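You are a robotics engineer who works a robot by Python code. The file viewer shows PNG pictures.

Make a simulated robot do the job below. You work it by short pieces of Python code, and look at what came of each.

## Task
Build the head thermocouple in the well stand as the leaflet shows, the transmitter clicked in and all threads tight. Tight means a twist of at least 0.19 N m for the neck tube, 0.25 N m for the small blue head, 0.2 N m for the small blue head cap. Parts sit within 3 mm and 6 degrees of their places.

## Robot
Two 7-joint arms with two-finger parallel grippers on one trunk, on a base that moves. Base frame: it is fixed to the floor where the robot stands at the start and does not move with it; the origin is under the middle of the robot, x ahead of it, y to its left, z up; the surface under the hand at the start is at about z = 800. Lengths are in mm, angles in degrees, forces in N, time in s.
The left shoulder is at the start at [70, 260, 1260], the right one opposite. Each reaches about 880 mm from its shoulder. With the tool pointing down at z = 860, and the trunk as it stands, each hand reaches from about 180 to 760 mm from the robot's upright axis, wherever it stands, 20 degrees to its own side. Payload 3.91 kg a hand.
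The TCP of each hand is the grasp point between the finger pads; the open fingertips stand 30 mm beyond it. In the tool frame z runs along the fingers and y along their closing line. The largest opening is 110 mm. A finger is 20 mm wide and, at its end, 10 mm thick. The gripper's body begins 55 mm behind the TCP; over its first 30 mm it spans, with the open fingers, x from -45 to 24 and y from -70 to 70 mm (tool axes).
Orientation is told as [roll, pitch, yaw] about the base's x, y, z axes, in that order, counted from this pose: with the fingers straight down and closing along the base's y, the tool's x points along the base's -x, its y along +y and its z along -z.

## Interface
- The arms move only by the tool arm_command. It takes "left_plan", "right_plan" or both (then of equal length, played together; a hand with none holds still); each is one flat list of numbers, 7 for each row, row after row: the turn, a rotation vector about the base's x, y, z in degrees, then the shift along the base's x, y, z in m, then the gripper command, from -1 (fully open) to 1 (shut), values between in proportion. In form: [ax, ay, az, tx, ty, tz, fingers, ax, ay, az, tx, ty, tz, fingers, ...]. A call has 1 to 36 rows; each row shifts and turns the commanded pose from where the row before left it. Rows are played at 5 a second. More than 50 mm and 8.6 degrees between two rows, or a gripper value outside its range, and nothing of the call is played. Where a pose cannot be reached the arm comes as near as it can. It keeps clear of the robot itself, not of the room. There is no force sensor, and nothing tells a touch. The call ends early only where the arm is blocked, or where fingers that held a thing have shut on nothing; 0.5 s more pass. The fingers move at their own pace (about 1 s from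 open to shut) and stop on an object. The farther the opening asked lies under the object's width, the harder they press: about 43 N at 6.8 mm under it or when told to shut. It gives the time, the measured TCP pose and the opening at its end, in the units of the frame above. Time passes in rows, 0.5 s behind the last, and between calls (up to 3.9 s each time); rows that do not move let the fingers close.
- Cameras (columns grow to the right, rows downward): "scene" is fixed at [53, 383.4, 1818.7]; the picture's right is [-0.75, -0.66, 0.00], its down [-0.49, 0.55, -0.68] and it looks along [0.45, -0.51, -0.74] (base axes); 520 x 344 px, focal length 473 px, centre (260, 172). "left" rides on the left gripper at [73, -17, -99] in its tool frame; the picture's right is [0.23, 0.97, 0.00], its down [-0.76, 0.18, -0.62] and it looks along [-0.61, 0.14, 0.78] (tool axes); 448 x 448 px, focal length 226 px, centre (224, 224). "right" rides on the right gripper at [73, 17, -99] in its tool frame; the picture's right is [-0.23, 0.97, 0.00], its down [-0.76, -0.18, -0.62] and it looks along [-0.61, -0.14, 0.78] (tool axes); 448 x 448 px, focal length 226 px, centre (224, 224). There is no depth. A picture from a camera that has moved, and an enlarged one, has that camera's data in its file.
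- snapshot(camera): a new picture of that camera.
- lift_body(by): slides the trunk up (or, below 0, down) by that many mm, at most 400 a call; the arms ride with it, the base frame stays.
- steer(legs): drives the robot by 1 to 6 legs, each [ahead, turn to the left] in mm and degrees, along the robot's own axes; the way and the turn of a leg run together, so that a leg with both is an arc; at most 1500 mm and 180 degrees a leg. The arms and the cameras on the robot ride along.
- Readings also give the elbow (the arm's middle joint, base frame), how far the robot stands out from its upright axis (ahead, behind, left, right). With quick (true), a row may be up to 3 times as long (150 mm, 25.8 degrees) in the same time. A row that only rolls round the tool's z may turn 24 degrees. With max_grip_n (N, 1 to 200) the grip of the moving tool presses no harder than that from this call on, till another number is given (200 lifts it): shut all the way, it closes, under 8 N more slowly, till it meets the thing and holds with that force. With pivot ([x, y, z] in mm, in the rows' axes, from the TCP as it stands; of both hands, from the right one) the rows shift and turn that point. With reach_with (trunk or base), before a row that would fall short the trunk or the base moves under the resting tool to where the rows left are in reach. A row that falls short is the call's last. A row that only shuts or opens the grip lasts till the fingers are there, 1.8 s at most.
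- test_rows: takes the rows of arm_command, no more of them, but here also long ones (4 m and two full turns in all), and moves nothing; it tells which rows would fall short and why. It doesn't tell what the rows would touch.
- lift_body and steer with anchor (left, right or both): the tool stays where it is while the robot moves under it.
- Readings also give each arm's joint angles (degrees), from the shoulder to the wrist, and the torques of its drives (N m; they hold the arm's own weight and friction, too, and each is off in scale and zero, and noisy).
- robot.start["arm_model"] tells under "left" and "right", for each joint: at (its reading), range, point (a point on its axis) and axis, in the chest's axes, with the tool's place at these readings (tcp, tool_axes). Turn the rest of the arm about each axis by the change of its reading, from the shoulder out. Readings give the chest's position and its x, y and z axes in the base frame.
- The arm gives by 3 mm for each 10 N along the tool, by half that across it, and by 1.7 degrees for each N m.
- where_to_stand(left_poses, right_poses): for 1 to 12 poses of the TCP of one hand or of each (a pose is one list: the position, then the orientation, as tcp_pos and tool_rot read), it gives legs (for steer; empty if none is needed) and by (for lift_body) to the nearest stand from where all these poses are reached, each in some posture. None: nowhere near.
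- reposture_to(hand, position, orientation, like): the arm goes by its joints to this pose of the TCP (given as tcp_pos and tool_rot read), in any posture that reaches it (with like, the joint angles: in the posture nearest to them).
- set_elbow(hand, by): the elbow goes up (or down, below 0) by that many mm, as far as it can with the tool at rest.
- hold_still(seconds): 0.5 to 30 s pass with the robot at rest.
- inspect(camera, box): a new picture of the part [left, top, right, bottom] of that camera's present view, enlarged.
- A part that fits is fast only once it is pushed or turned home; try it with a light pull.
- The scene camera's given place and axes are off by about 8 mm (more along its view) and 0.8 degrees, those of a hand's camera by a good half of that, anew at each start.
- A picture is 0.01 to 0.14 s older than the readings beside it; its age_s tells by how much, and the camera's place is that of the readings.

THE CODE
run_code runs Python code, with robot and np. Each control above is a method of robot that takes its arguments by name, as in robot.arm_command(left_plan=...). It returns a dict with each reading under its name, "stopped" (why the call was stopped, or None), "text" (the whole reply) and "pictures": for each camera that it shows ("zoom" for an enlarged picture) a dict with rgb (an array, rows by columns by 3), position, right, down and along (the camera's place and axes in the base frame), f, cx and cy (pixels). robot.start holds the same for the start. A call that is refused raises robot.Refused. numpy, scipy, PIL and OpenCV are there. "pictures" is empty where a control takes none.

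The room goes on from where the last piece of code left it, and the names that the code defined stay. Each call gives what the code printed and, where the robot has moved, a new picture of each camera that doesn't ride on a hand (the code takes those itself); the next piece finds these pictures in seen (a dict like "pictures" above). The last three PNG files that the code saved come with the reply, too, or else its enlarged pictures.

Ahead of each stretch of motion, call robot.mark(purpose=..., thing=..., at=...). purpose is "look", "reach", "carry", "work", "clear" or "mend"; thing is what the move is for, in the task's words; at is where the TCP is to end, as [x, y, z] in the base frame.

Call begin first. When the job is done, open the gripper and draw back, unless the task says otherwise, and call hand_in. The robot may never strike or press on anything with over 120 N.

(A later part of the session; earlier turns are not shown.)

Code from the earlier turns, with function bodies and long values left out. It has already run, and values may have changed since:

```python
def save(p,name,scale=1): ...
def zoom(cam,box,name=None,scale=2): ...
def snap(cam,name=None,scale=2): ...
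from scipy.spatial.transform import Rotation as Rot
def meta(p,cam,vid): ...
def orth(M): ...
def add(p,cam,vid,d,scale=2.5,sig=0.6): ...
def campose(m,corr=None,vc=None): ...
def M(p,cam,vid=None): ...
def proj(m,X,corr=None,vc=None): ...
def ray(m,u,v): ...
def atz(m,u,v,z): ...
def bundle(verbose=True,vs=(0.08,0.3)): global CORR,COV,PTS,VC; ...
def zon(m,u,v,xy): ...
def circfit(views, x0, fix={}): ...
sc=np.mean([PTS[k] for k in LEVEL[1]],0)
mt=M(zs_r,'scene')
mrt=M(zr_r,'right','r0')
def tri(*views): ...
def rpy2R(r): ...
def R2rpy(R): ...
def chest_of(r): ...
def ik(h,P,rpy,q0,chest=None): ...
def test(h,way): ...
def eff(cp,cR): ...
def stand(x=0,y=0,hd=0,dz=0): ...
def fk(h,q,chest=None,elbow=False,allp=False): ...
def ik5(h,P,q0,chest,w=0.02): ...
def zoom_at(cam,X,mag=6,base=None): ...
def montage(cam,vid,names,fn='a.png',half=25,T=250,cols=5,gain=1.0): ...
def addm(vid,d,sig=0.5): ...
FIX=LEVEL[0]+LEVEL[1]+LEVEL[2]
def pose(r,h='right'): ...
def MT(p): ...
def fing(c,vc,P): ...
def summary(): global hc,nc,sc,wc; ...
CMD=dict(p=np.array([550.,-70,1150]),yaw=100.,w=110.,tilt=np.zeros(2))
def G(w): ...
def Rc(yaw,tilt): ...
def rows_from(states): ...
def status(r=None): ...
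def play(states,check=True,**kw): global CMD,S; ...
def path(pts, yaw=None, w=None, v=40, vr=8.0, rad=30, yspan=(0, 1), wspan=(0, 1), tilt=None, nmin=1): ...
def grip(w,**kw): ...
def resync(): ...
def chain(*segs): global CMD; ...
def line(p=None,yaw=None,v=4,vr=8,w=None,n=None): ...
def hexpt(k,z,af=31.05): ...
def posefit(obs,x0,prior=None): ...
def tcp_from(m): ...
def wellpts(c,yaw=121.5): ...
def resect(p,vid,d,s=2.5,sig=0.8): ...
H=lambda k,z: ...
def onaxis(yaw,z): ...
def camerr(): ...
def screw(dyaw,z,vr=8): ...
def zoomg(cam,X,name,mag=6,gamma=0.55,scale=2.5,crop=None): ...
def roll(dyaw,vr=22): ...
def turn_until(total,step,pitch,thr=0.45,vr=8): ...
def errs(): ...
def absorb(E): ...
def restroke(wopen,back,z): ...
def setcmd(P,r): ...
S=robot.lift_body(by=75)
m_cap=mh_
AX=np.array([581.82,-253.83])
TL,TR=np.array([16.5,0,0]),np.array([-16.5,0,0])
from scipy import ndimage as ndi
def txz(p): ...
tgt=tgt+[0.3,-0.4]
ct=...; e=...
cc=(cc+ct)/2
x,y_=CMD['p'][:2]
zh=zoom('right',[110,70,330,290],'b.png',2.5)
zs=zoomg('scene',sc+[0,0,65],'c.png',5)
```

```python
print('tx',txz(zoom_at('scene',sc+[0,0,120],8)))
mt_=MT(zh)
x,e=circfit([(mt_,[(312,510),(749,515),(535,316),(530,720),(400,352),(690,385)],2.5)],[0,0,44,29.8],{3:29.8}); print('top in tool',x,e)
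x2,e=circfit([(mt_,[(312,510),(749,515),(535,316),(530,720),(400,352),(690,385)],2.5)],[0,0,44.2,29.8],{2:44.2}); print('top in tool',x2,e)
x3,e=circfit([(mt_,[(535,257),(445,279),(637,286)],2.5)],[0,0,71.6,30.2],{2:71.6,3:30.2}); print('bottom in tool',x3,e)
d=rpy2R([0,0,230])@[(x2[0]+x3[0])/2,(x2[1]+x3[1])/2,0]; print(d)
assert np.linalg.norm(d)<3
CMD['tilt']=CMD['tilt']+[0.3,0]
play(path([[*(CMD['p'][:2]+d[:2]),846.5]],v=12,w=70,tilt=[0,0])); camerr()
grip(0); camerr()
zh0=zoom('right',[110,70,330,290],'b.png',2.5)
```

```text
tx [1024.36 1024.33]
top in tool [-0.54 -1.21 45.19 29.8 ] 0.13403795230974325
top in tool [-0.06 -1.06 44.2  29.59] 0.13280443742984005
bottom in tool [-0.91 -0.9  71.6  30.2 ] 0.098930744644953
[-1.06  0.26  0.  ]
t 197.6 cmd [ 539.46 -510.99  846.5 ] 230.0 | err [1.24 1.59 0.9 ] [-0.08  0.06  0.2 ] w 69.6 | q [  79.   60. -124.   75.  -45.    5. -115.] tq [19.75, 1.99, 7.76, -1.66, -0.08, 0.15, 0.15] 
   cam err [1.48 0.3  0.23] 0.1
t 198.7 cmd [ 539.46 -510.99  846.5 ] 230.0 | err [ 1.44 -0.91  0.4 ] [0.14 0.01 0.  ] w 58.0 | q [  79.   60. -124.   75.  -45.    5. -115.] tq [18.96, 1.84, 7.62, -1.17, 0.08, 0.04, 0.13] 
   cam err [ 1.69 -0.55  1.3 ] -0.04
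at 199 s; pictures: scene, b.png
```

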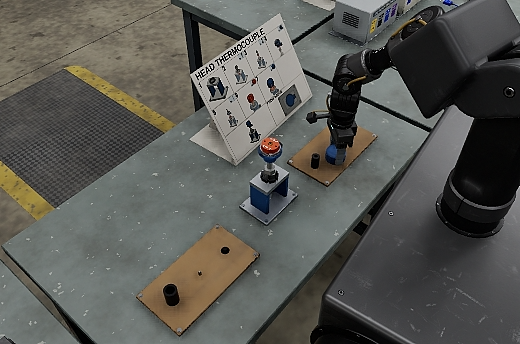

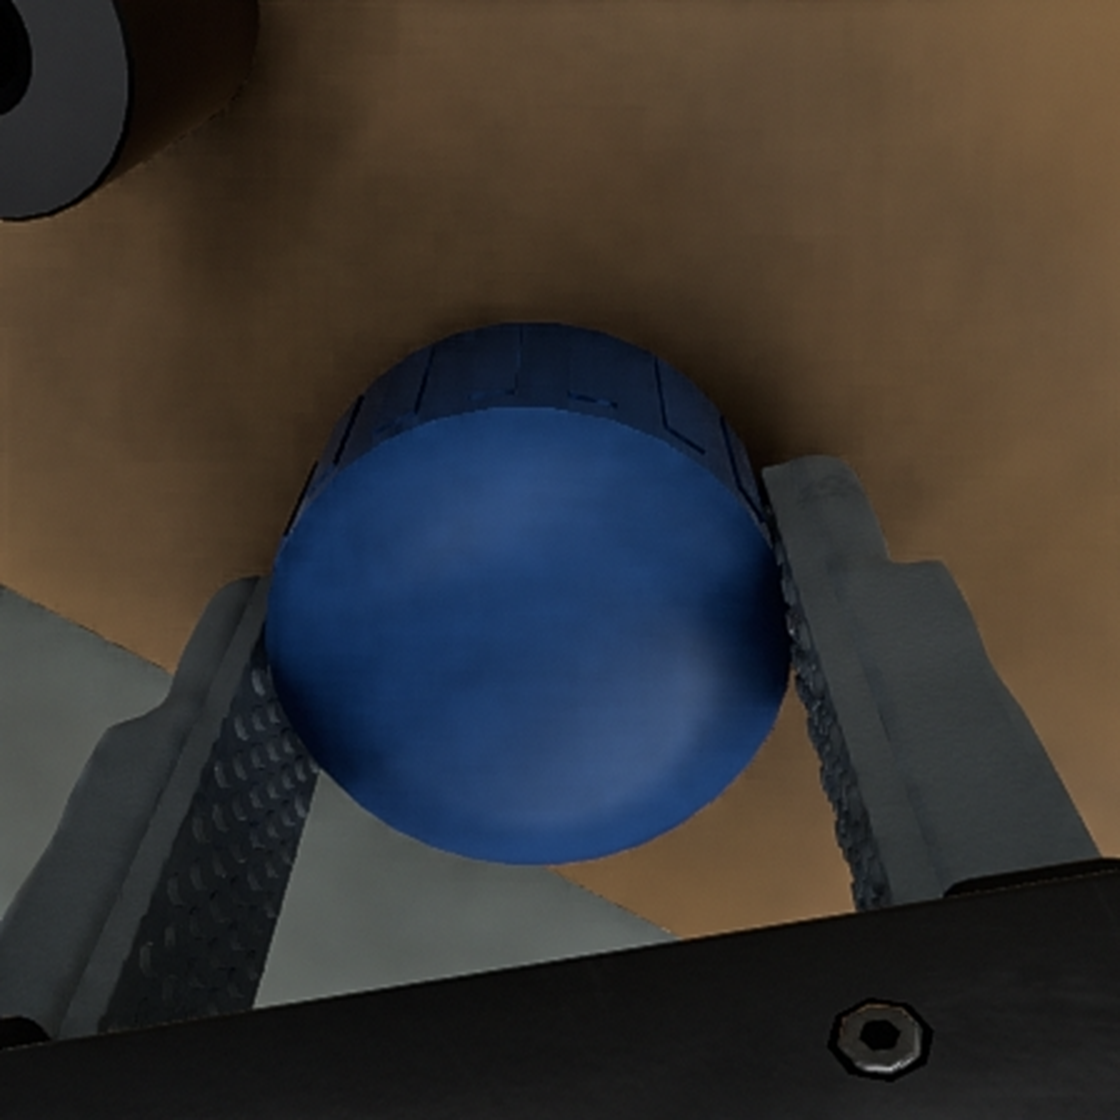

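```python
mt_=MT(zh0)
capP=[(266,625),(793,630),(530,406),(530,864),(400,432),(680,452)]
xc,e=circfit([(mt_,capP,2.5)],[0,0,12,29.8],{3:29.75}); print('top in tool',xc,e)
CMD['p']=CMD['p']+[1.4,0,0.7]; OFF=xc[:2].copy(); assert np.linalg.norm(OFF)<2
robot.mark(purpose='carry',thing='small blue head cap',at=[AX[0],AX[1],1047])
x,y_=CMD['p'][:2]; h=onaxis(322,1070.5)
play(chain(lambda:line([x,y_,868],v=7),lambda:path([[x,y_,970],[570,-370,1095],[h[0],h[1],1095],h],yaw=322,rad=45,yspan=(.15,.95),v=34),lambda:line(n=1))); camerr()
zh=zoom('right',[110,70,330,290],'b.png',2.5); zs=zoomg('scene',sc+[0,0,120],'c.png',7)
montage('right','r14',FIX,half=50)
```

```text
top in tool [ 0.71  0.1  11.09 29.75] 0.332161656466166
t 203.2 cmd [ 582.32 -254.35 1070.5 ] 322.0 | err [-1.62  0.75 -0.4 ] [ 0.22 -0.04  0.1 ] w 58.0 | q [ 108.   41. -119.  104.  -70.    8. -164.] tq [25.9, -2.77, 11.19, -1.39, 0.01, 0.24, 0.17] 
   cam err [-1.04  0.93 -0.32] 0.14
at 203 s; pictures: scene, b.png, c.png, a.png
```

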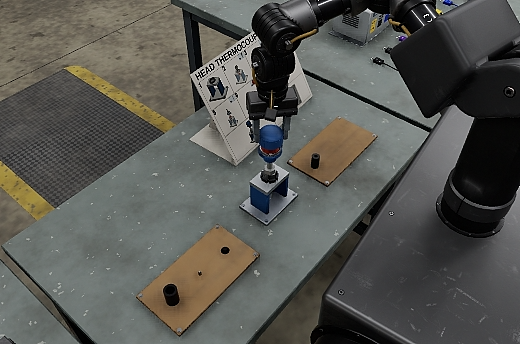

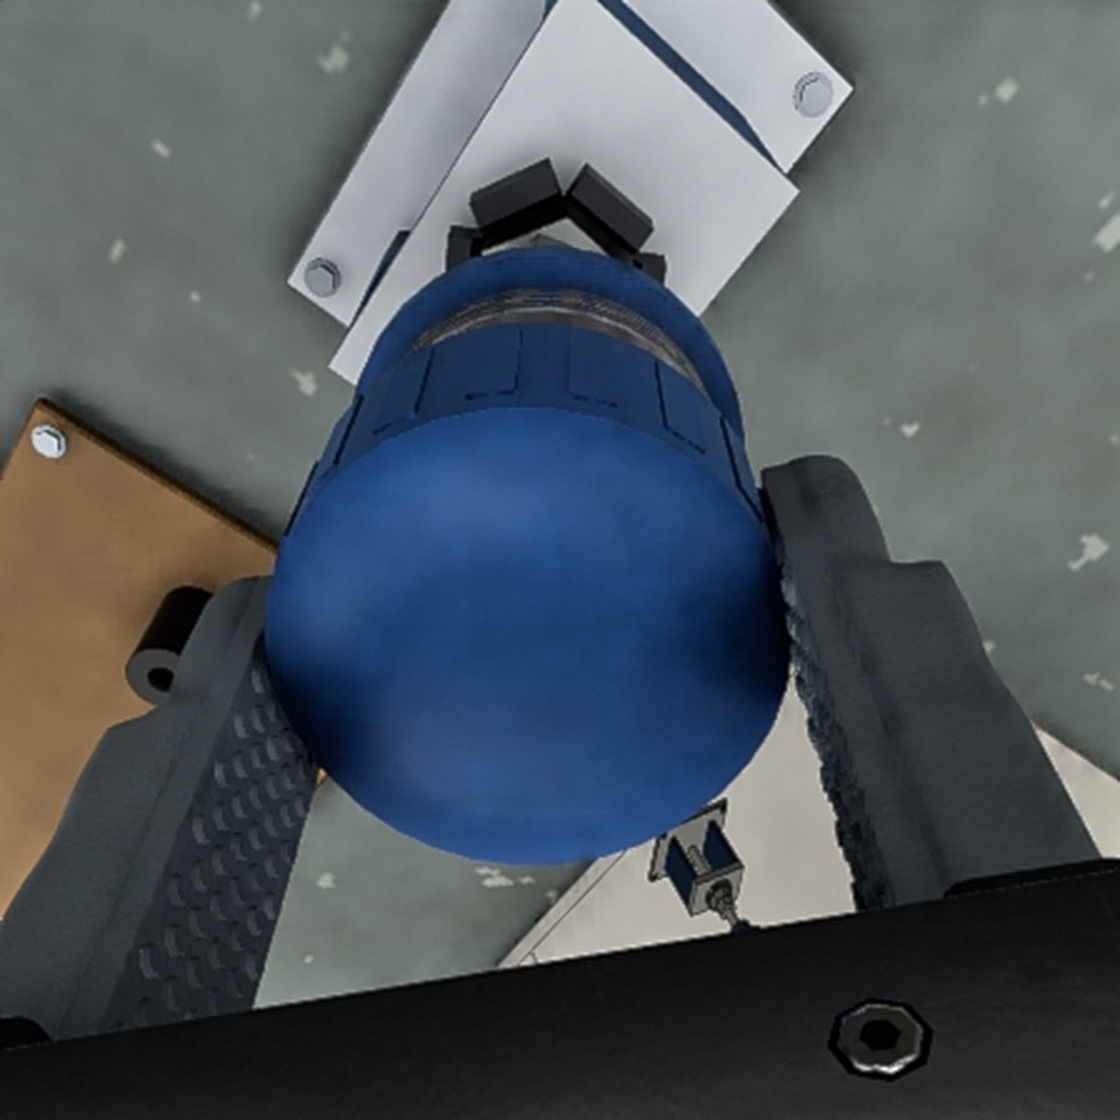

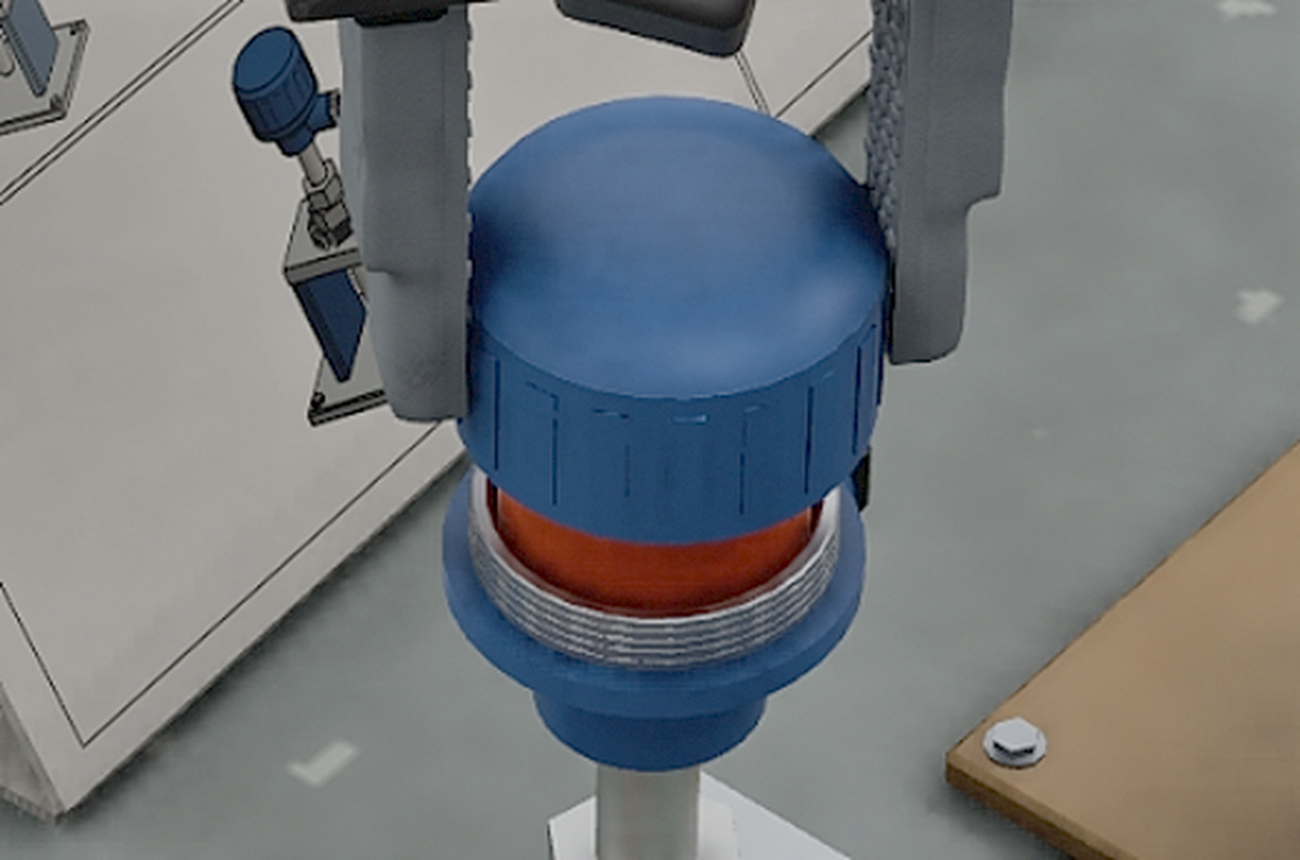

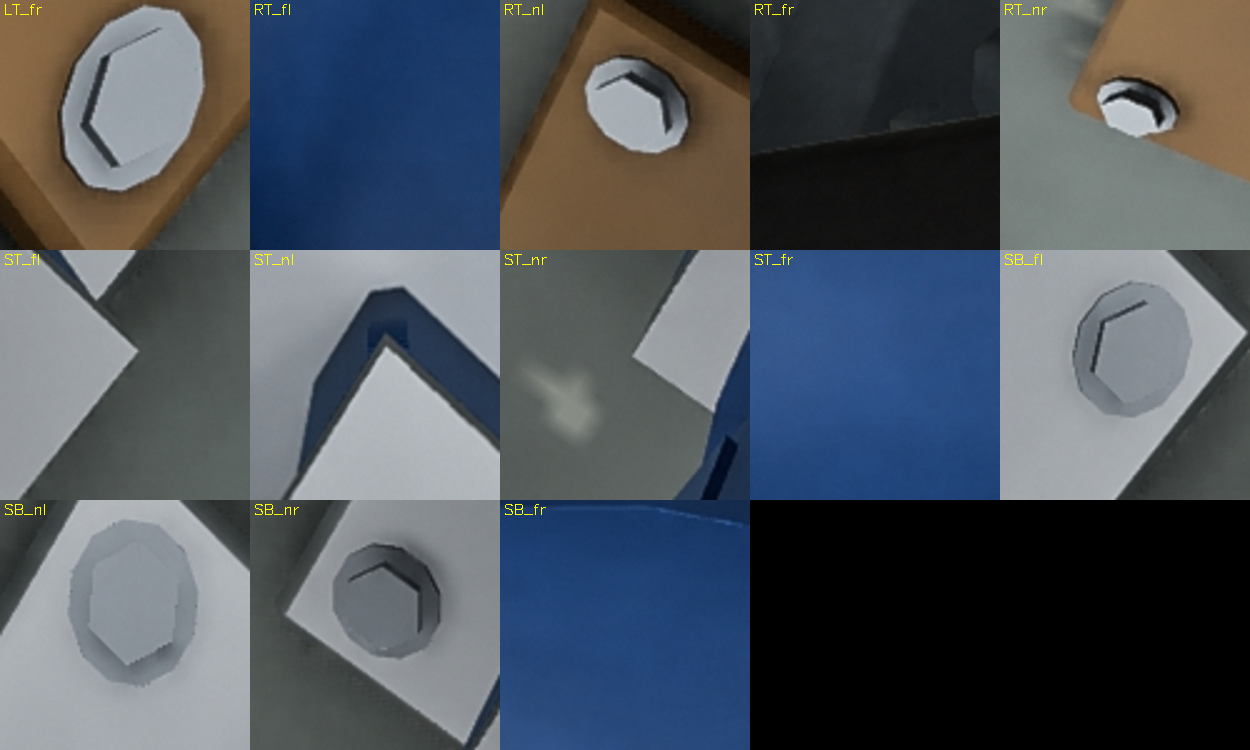

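```python
addm('r14',dict(LT_fr=(141,98),RT_nl=(631,112),RT_nr=(1130,115),ST_fl=(139,351),ST_nl=(386,346),ST_nr=(632,356),SB_fl=(1138,353),SB_nl=(134,602),SB_nr=(383,607)),sig=0.7)
bundle(False,(0.12,0.6)); summary()
mh_=M(zh,'right','r14'); ms_=M(zs,'scene'); P,r=tcp_from(mh_); print(P,r)
cw=P+rpy2R(r)@[*OFF,39.0]; print('cap bottom by tool',cw)
cb,e=circfit([(mh_,[(535,322),(432,347),(655,355)],2.5),(ms_,[(665,545),(456,410),(555,523),(780,521)],2.5)],[582,-254,1031,30]); print('cap bottom',cb,e)
print('cap top',circfit([(mh_,capP,2.5),(ms_,[(676,399),(560,381),(800,371)],2.5)],[582,-254,1058,30]))
fl,e=circfit([(mh_,[(548,247),(420,291),(690,311)],2.5),(ms_,[(443,545),(866,545),(655,693)],2.5)],[582,-254,1003.4,30],{2:1003.45}); print('flange',fl,e)
```

```text
scene [  0.42  -0.01  -0.19   1.44   8.14 -12.17] +- [0.06 0.07 0.06 1.43 1.41 1.42]
left [ 0.21 -0.18 -0.15 -2.23  1.66  1.69] +- [0.15 0.15 0.15 1.35 1.26 1.39]
right [0.01 0.3  0.02 4.55 2.24 3.41] +- [0.04 0.05 0.06 0.21 0.23 0.49]
l0 [-0.03  0.02 -0.    0.08 -0.07  0.02]
r0 [ 0.08 -0.06  0.05 -0.37 -0.07  0.35]
r1 [ 0.05  0.06 -0.05  0.08  0.92 -0.25]
r10 [ 0.02 -0.03  0.01 -0.26  0.06  0.63]
r11 [-0.02  0.04  0.06 -0.31  0.25  1.26]
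r12 [ 0.03  0.04 -0.03  0.12  0.   -0.32]
r13 [ 0.09 -0.02 -0.01 -0.01  0.63  0.27]
r14 [-0.07 -0.01 -0.03  0.23 -1.04  0.11]
r2 [ 0.03  0.03 -0.02 -0.07 -0.81 -0.37]
r3 [ 0.03 -0.07  0.02 -0.    0.41  0.66]
r4 [-0.07  0.03 -0.04  0.08 -0.42 -0.82]
r6 [-0.03 -0.08 -0.04 -0.2  -0.62 -0.09]
r7 [-0.   -0.02  0.02  0.1  -0.13  0.04]
r8 [ 0.06 -0.01  0.09  0.19  0.38 -0.74]
r9 [ 0.07 -0.03  0.02  0.39  0.29 -0.48]
rms 0.410078191978359 [(np.float64(1.8), 'l0', 'n5'), (np.float64(1.0), 'r0', 'SB_fr'), (np.float64(1.0), 'r6', 'n5'), (np.float64(0.9), 's', 'n0'), (np.float64(0.9), 'r3', 'w1')]
neck [553.83  35.77 833.06] well [551.35 125.79 914.38] head [556.32 -54.35 836.25] stand [ 581.82 -253.7   903.16] bolt [616.09 168.53 809.94]
w 13.638793026841713 31.048019316698596
n 31.49143723678451 26.99112162794475
stand yaw 1.586220771696162 91.9723641019846
[ 581.49 -254.59 1070.36] [  0.22   0.04 -37.89]
cap bottom by tool [ 581.06 -253.94 1031.36]
cap bottom [ 580.77 -253.18 1031.25   28.55] 0.1265929221636206
cap top (array([ 581.37, -254.43, 1058.43,   29.9 ]), np.float64(0.2781220746986719))
flange [ 581.22 -252.99 1003.45   29.9 ] 0.3416847364741358
at 203 s; pictures: none, as the robot has not moved
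```

```python
CMD['p']=P.copy(); AX=np.array([581.72,-253.55]); CMD['tilt']=np.array([0.2,-0.1])
play(chain(lambda:[dict(CMD,p=onaxis(322,1065),tilt=np.zeros(2))],lambda:line(onaxis(322,1055),v=5),lambda:line(onaxis(322,1048),v=2.4))); E=np.mean(errs(),0); print(E)
if E[2]<1.3:
    play(line(onaxis(322,1045),v=1.5)); E=np.mean(errs(),0); print(E)
zh=zoom('right',[110,70,330,290],'b.png',2.5); zs=zoomg('scene',sc+[0,0,120],'c.png',7)
```

```text
t 204.6 cmd [ 582.22 -254.07 1048.  ] 322.0 | err [-0.22  0.57  0.9 ] [0.12 0.16 0.1 ] w 58.0 | q [ 106.   41. -120.  103.  -68.    6. -164.] tq [25.13, -2.49, 10.26, -1.44, 0.12, -0.28, 0.2] 
[-0.4   0.02  1.04  0.11  0.13  0.12]
t 205.2 cmd [ 582.22 -254.07 1045.  ] 322.0 | err [-0.42  0.67  3.8 ] [0.06 0.08 0.1 ] w 58.0 | q [ 106.   41. -120.  103.  -68.    6. -164.] tq [20.84, -2.3, 7.99, -1.47, 0.3, -0.65, 0.09] 
[-0.6   0.1   3.95  0.07  0.04  0.12]
at 205 s; pictures: scene, b.png, c.png
```

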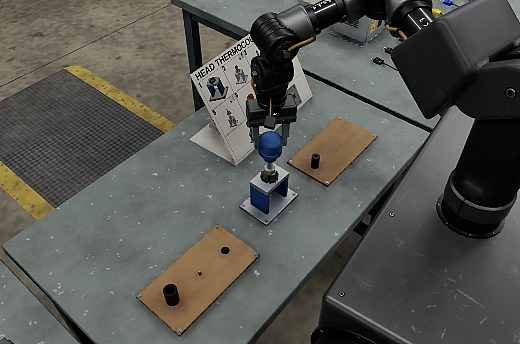

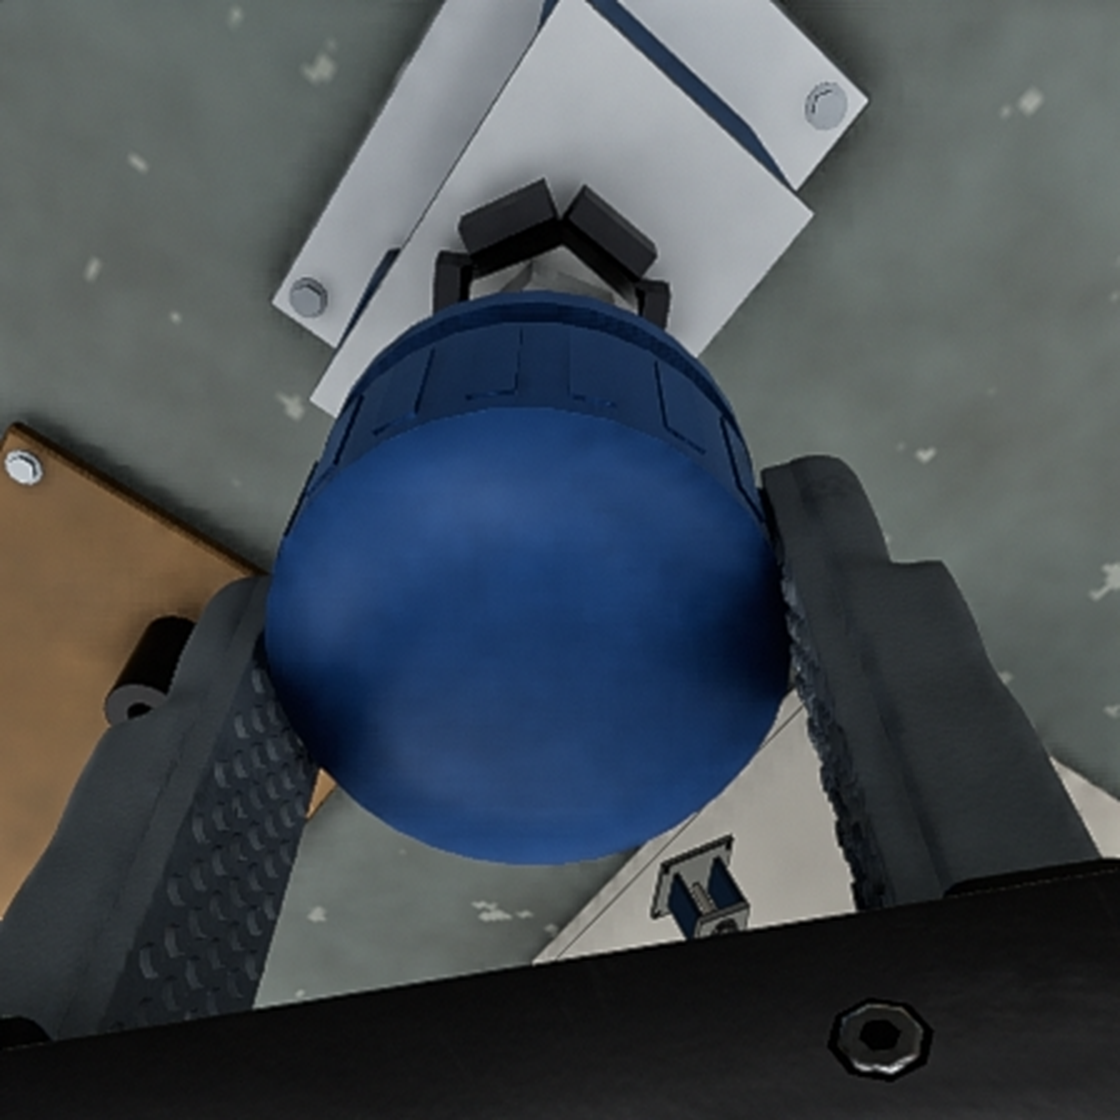

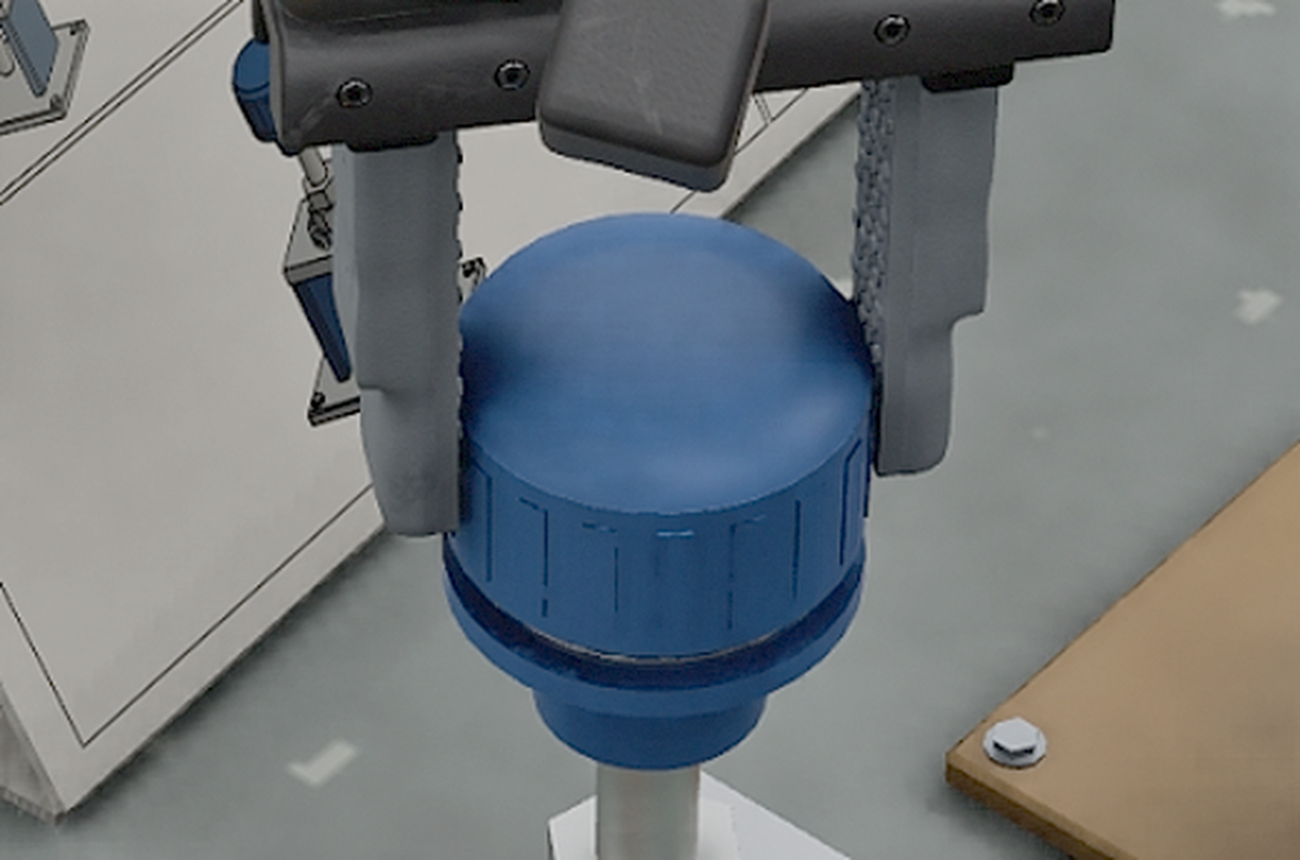

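```python
def capz(p=None):
    p=p or zoom_at('scene',np.array([581.8,-253.7,1023.2]),7); m=M(p,'scene'); a=p['rgb'].astype(float)
    # far outline of the dome against the leaflet, near the middle
    u,v=proj(m,np.array([*AX,1036])); b=(a[:,:,2]-a[:,:,0])/(a.sum(2)+1); col=b[:,int(u)-8:int(u)+8].mean(1)
    k=int(v)
    while col[k]>0.12: k-=1
    return round(k+(0.12-col[k])/(col[k+1]-col[k]),2)
v0=capz(); print(v0)
robot.mark(purpose='work',thing='small blue head cap',at=[AX[0],AX[1],1043])
CMD['p']=CMD['p']+[-0.4,0,0]
play(chain(lambda:screw(-10,1046.8,10),lambda:screw(-155,1045.9,13)),max_grip_n=35); camerr(); print((capz()-v0)/2.15)
if S['right_joint torques'][6]<0.45: turn_until(165,165,2.2,vr=14)
print((capz()-v0)/2.15)
zh=zoom('right',[110,70,330,290],'b.png',2); zs=zoomg('scene',sc+[0,0,120],'c.png',7)
```

```text
84.68
t 208.2 cmd [ 581.11 -253.18 1045.9 ] 157.0 | err [-0.51 -1.22  1.8 ] [0.  0.  0.2] w 58.0 | q [ 102.   42. -113.  103.  -73.    4.   -0.] tq [21.22, -2.48, 9.73, -0.68, 0.25, -0.22, 0.23] 
   cam err [-0.3   0.49  3.51] -0.02
1.0465116279069768
t 211.2 cmd [ 582.41 -253.75 1044.89] -8.0 | err [-0.51  0.45  2.71] [0.  0.  0.2] w 58.0 | q [ 103.   42. -114.  102.  -72.    5.  164.] tq [22.75, -1.0, 9.44, -1.22, 0.13, -0.5, 0.24] 
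   cam err [-0.91 -0.42  2.48] 0.15
1.8744186046511568
at 211 s; pictures: scene, b.png, c.png
```

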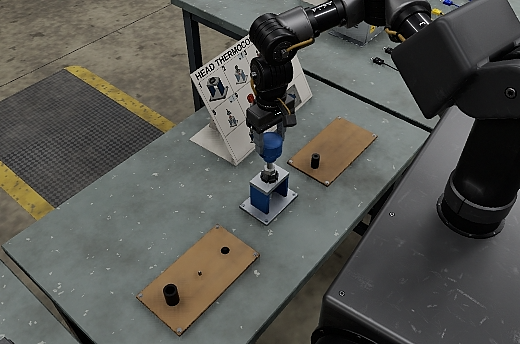

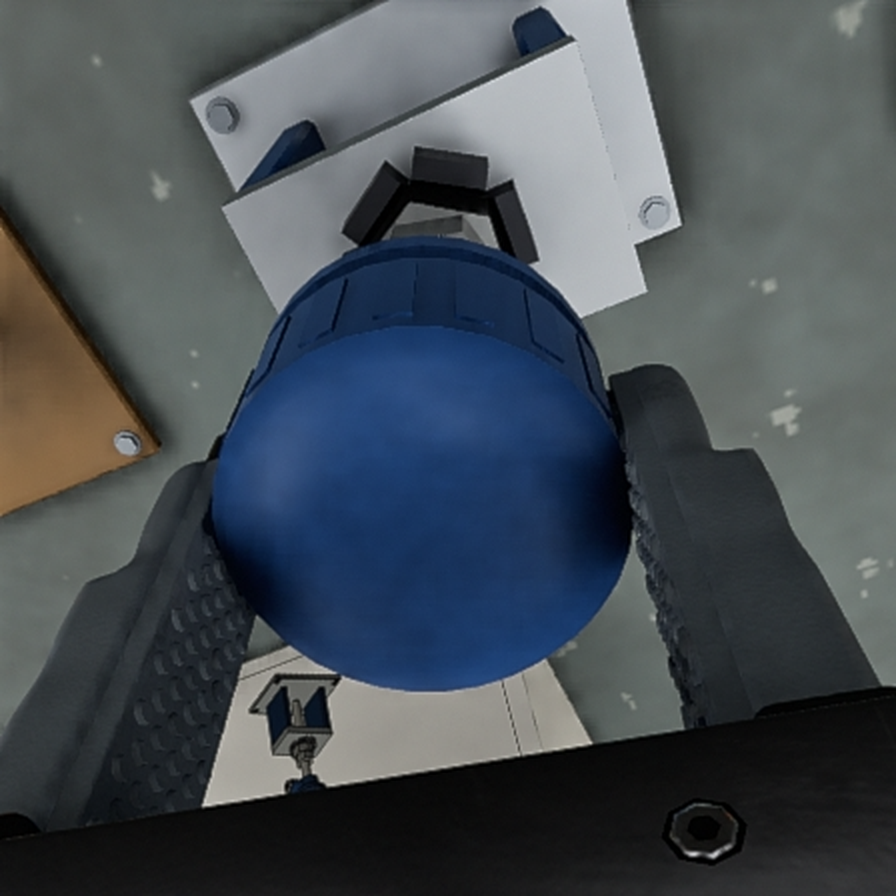

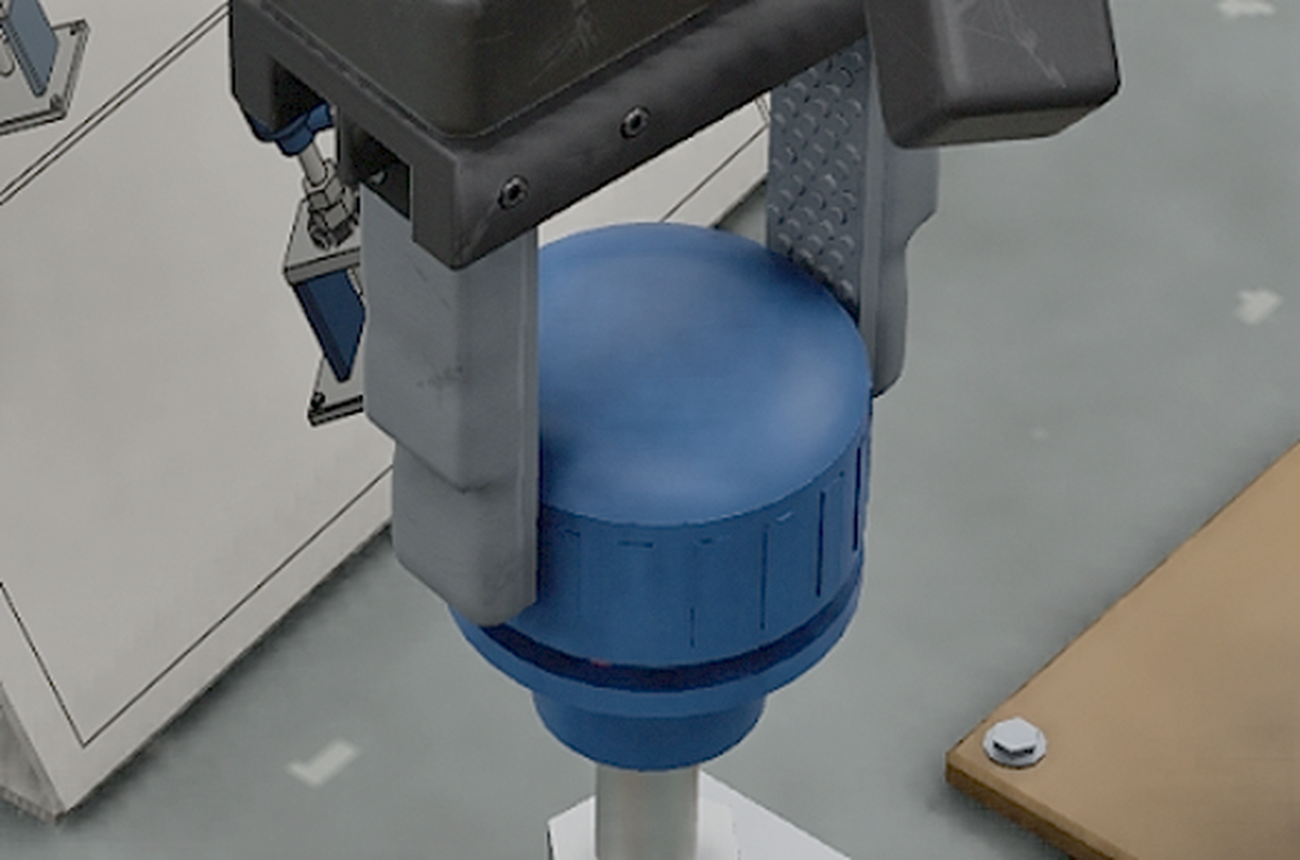

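```python
OFF=np.zeros(2); AX=np.array([581.8,-253.65])
for z in (1047.0,1045.7):
    restroke(74,240,z); turn_until(240,240,3.0,vr=14); print('sunk',(capz()-v0)/2.15)
    if S['right_joint torques'][6]>0.45: break
zh=zoom('right',[110,70,330,290],'b.png',2); zs=zoomg('scene',sc+[0,0,120],'c.png',7)
```

```text
t 212.0 cmd [ 582.41 -253.75 1044.89] -8.0 | err [ 2.09  0.35 -0.19] [0.11 0.09 0.2 ] w 73.9 | q [ 102.   42. -114.  102.  -72.    5.  164.] tq [25.37, -1.77, 11.5, -0.75, 0.05, -0.05, 0.18] 
t 214.9 cmd [ 582.41 -253.75 1044.89] 232.0 | err [0.69 0.75 0.01] [ 0.25  0.32 -0.  ] w 73.9 | q [ 109.   39. -126.  103.  -63.    8.  -73.] tq [25.62, -2.31, 10.45, -1.28, 0.06, -0.04, 0.2] 
   absorb [ 1.04  0.46 -0.33  0.19  0.17  0.08]
t 216.3 cmd [ 581.8  -253.65 1047.  ] 232.0 | err [ 0.6  -1.45 -0.1 ] [0.12 0.16 0.1 ] w 58.4 | q [ 109.   39. -126.  104.  -63.    8.  -73.] tq [25.17, -2.21, 9.8, -1.32, -0.01, -0.32, 0.15] 
t 220.5 cmd [ 581.8  -253.65 1045.  ] -8.0 | err [ 0.6  -0.55  1.2 ] [ 0.18 -0.13 -0.3 ] w 58.4 | q [ 102.   42. -113.  103.  -72.    4.  165.] tq [21.76, -1.66, 8.12, -0.72, -0.31, 0.45, 0.25] 
   cam err [ 1.3  -0.41 -0.06] -0.32
sunk 3.3488372093023204
t 221.5 cmd [ 581.8  -253.65 1045.  ] -8.0 | err [-0.6   0.85 -0.5 ] [ 0.37 -0.25  0.2 ] w 74.4 | q [ 102.   42. -113.  103.  -72.    4.  164.] tq [25.77, -2.02, 10.93, -1.04, 0.11, 0.07, 0.11] 
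t 224.3 cmd [ 581.8  -253.65 1045.  ] 232.0 | err [ 0.    0.25 -1.7 ] [0.06 0.08 0.4 ] w 74.4 | q [ 108.   40. -125.  104.  -64.    7.  -74.] tq [25.71, -2.64, 10.19, -1.3, 0.18, -0.05, 0.14] 
   absorb [-0.57  0.15 -1.42  0.22 -0.13  0.26]
t 225.5 cmd [ 581.8  -253.65 1045.7 ] 232.0 | err [-0.7  -0.05  0.6 ] [-0.32  0.25  0.3 ] w 58.7 | q [ 108.   39. -125.  103.  -64.    8.  -74.] tq [24.79, -2.4, 9.15, -1.88, -0.15, -0.32, 0.04] 
t 229.9 cmd [ 581.8  -253.65 1043.7 ] -8.0 | err [ 0.5  -0.55  1.2 ] [ 0.36 -0.35  0.3 ] w 58.7 | q [ 100.   43. -110.  103.  -74.    3.  164.] tq [24.45, -1.78, 10.4, -1.37, -0.17, -0.48, 0.12] 
   cam err [0.7  0.77 0.5 ] 0.25
sunk 4.195348837209301
at 230 s; pictures: scene, b.png, c.png
```

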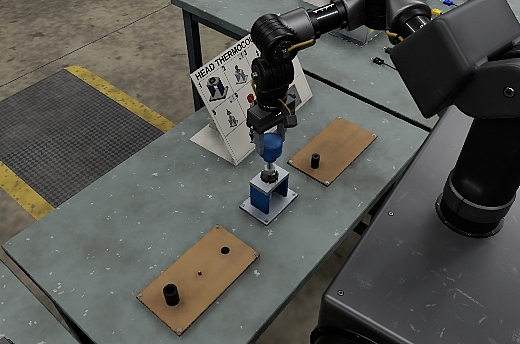

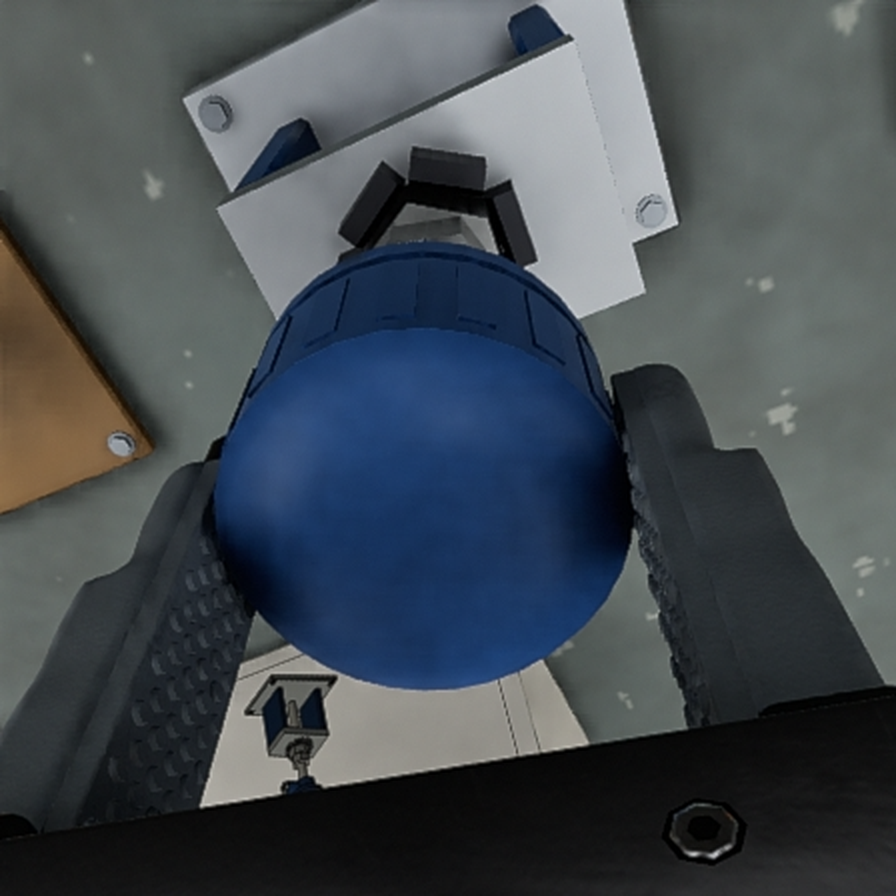

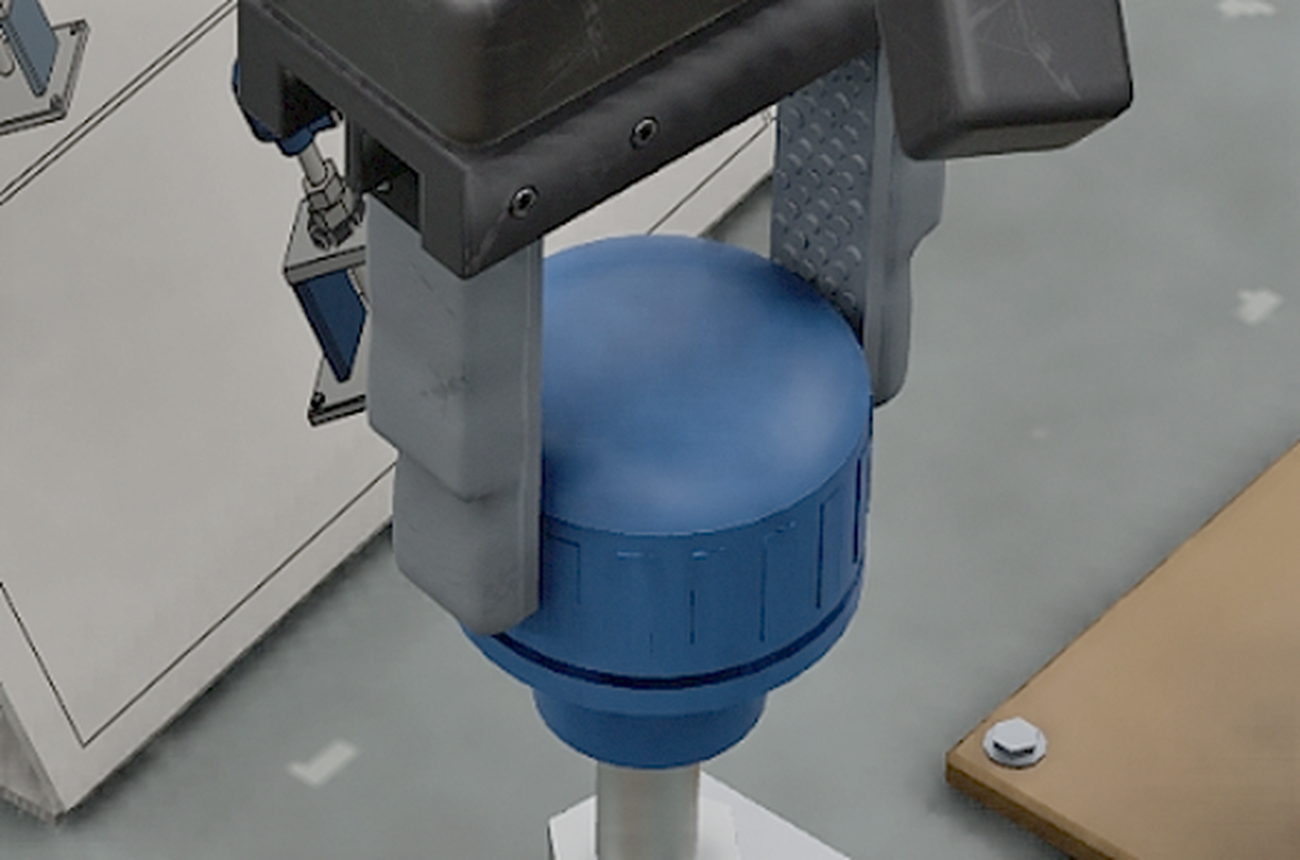

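```python
restroke(74,300,1044.3)
zh=zoom('right',[110,70,330,290],'a.png',2)
play(chain(lambda:screw(-238,1042.2,14),lambda:screw(-24,1042.0,6))); camerr()
if S['right_joint torques'][6]<0.5: turn_until(32,4,2.0,thr=0.5,vr=4)
print('sunk',(capz()-v0)/2.15)
zh=zoom('right',[110,70,330,290],'b.png',2); zs=zoomg('scene',sc+[0,0,120],'c.png',7)
```

```text
t 231.1 cmd [ 581.8  -253.65 1043.7 ] -8.0 | err [ 0.7  -0.95  1.1 ] [ 0.44 -0.46  0.3 ] w 74.7 | q [ 100.   43. -110.  103.  -74.    3.  164.] tq [25.92, -1.6, 11.47, -0.49, -0.12, -0.03, 0.19] 
t 235.1 cmd [ 581.8  -253.65 1043.7 ] 292.0 | err [ 0.4  -0.35  1.4 ] [-0.28 -0.11  0.4 ] w 74.7 | q [ 110.   39. -127.  104.  -62.    8. -133.] tq [24.74, -2.2, 10.1, -0.83, 0.13, -0.11, 0.27] 
   absorb [ 0.15 -0.59  1.39  0.11 -0.26  0.33]
t 236.2 cmd [ 581.8  -253.65 1044.3 ] 292.0 | err [ 0.7  -0.35  0.4 ] [-0.39  0.16  0.6 ] w 58.4 | q [ 110.   38. -128.  104.  -62.    8. -133.] tq [26.06, -3.42, 10.87, -1.28, -0.01, -0.02, 0.17] 
t 240.8 cmd [ 581.8  -253.65 1042.  ] 30.0 | err [0.   0.45 0.5 ] [ 0.17 -0.48  0.6 ] w 58.4 | q [ 102.   42. -114.  103.  -71.    4.  126.] tq [23.58, -2.05, 10.97, -0.9, 0.08, 0.02, 0.6] 
   cam err [ 0.43  0.75 -0.17] 0.64
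sunk 36.23255813953489
at 241 s; pictures: scene, a.png, b.png, c.png
```

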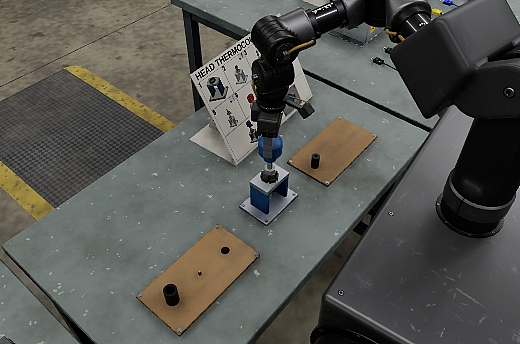

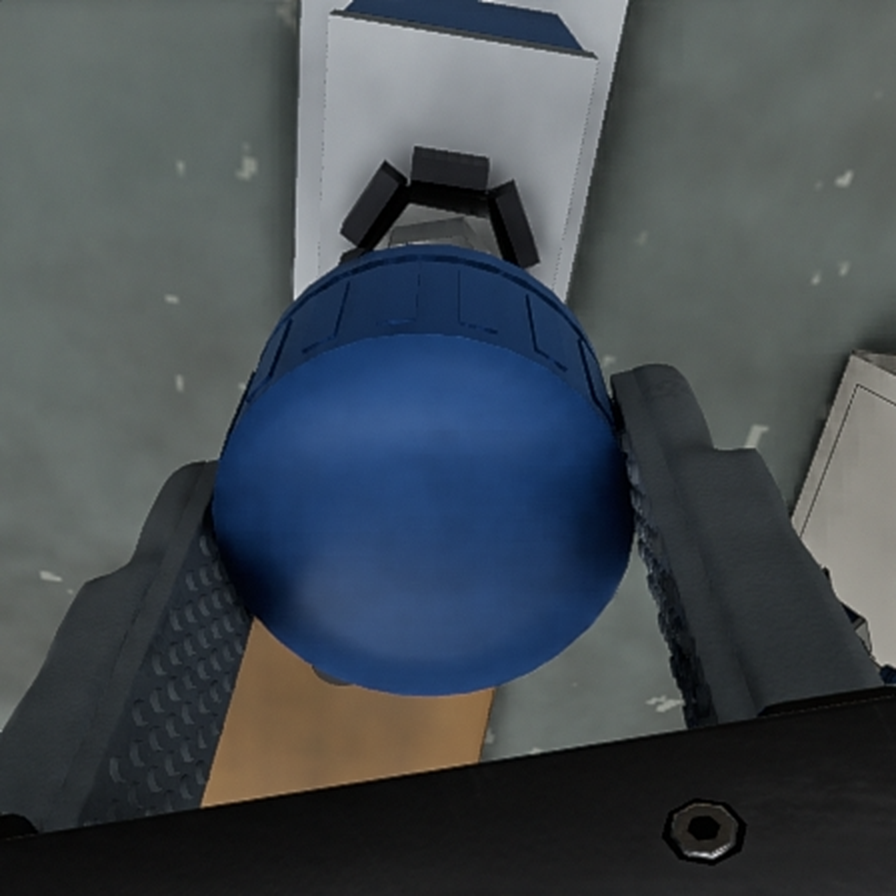

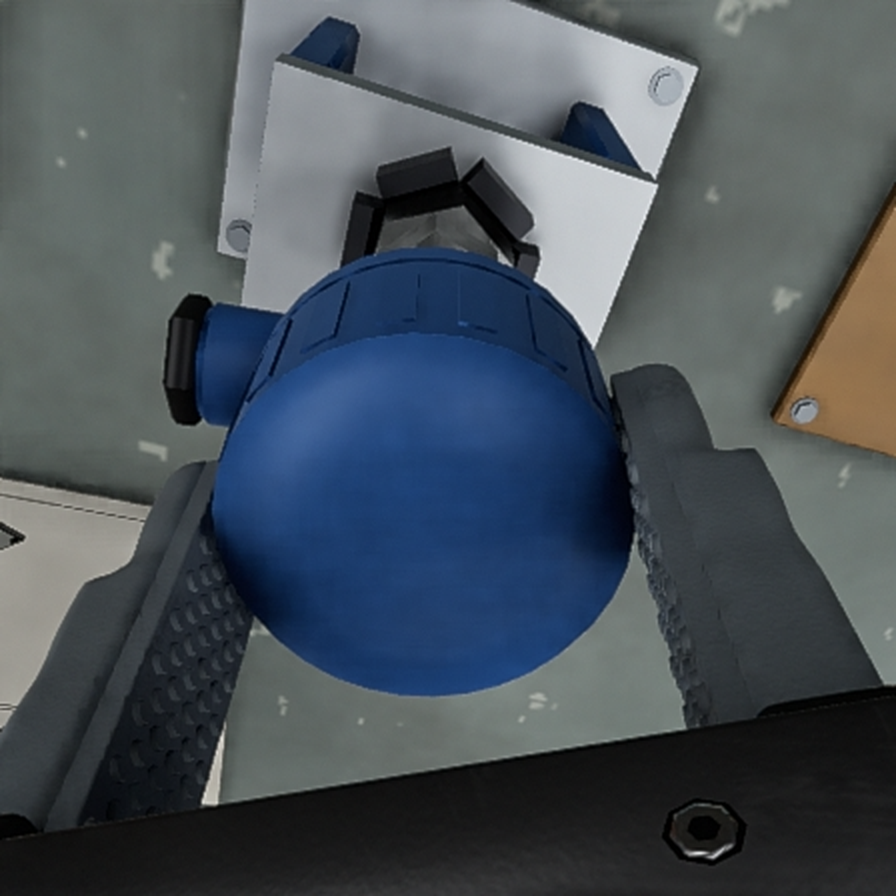

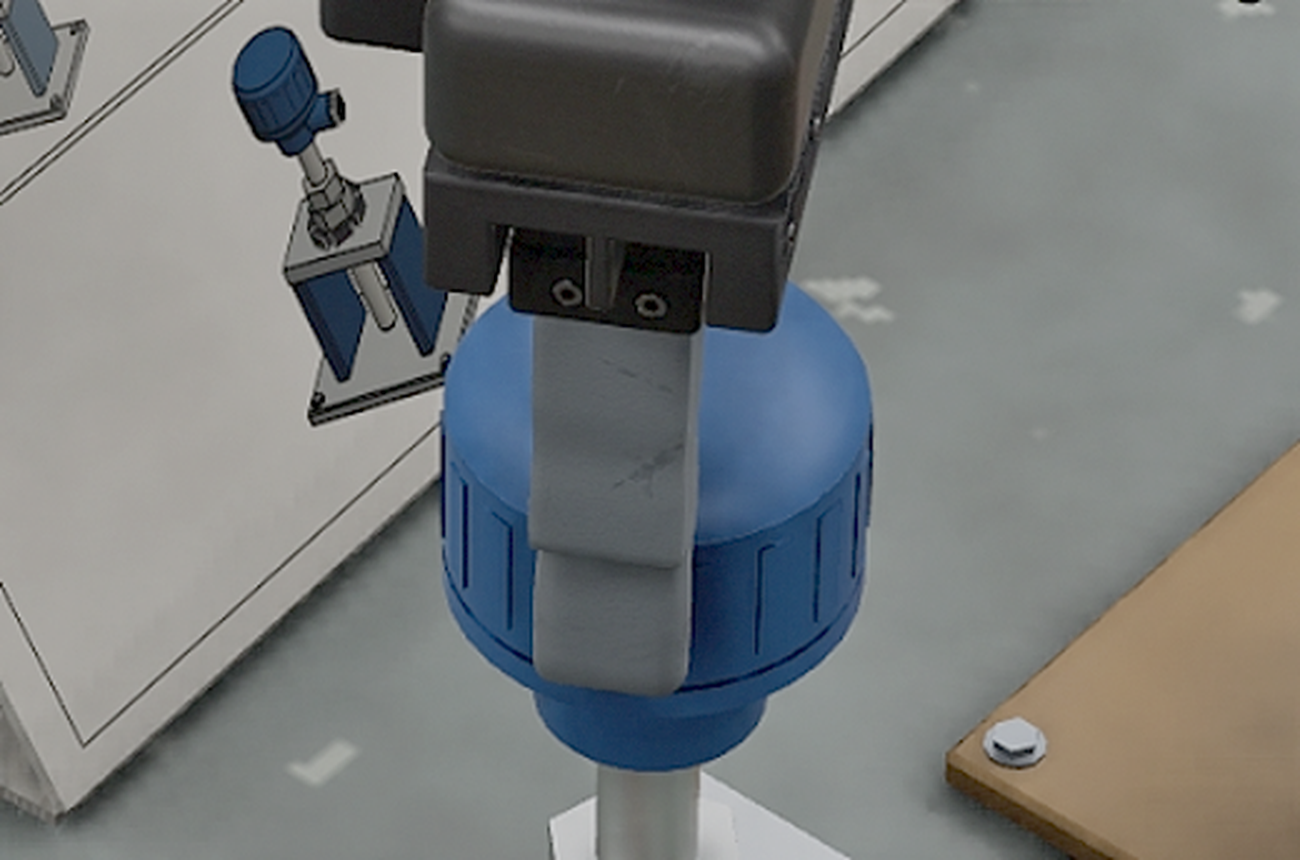

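```python
play(screw(-3,1041.2,1.0),max_grip_n=200); camerr()
zh=zoom('right',[110,70,330,290],'b.png',2); zs=zoomg('scene',sc+[0,0,120],'c.png',7)
```

```text
t 241.7 cmd [ 581.8  -253.65 1041.2 ] 27.0 | err [-0.1   0.45  1.3 ] [ 0.23 -0.44  1.  ] w 58.3 | q [ 102.   42. -114.  103.  -72.    3.  129.] tq [22.34, -1.94, 10.1, -0.84, 0.23, 0.05, 0.65] 
   cam err [-0.09  0.23  1.54] 0.92
at 242 s; pictures: scene, b.png, c.png
```

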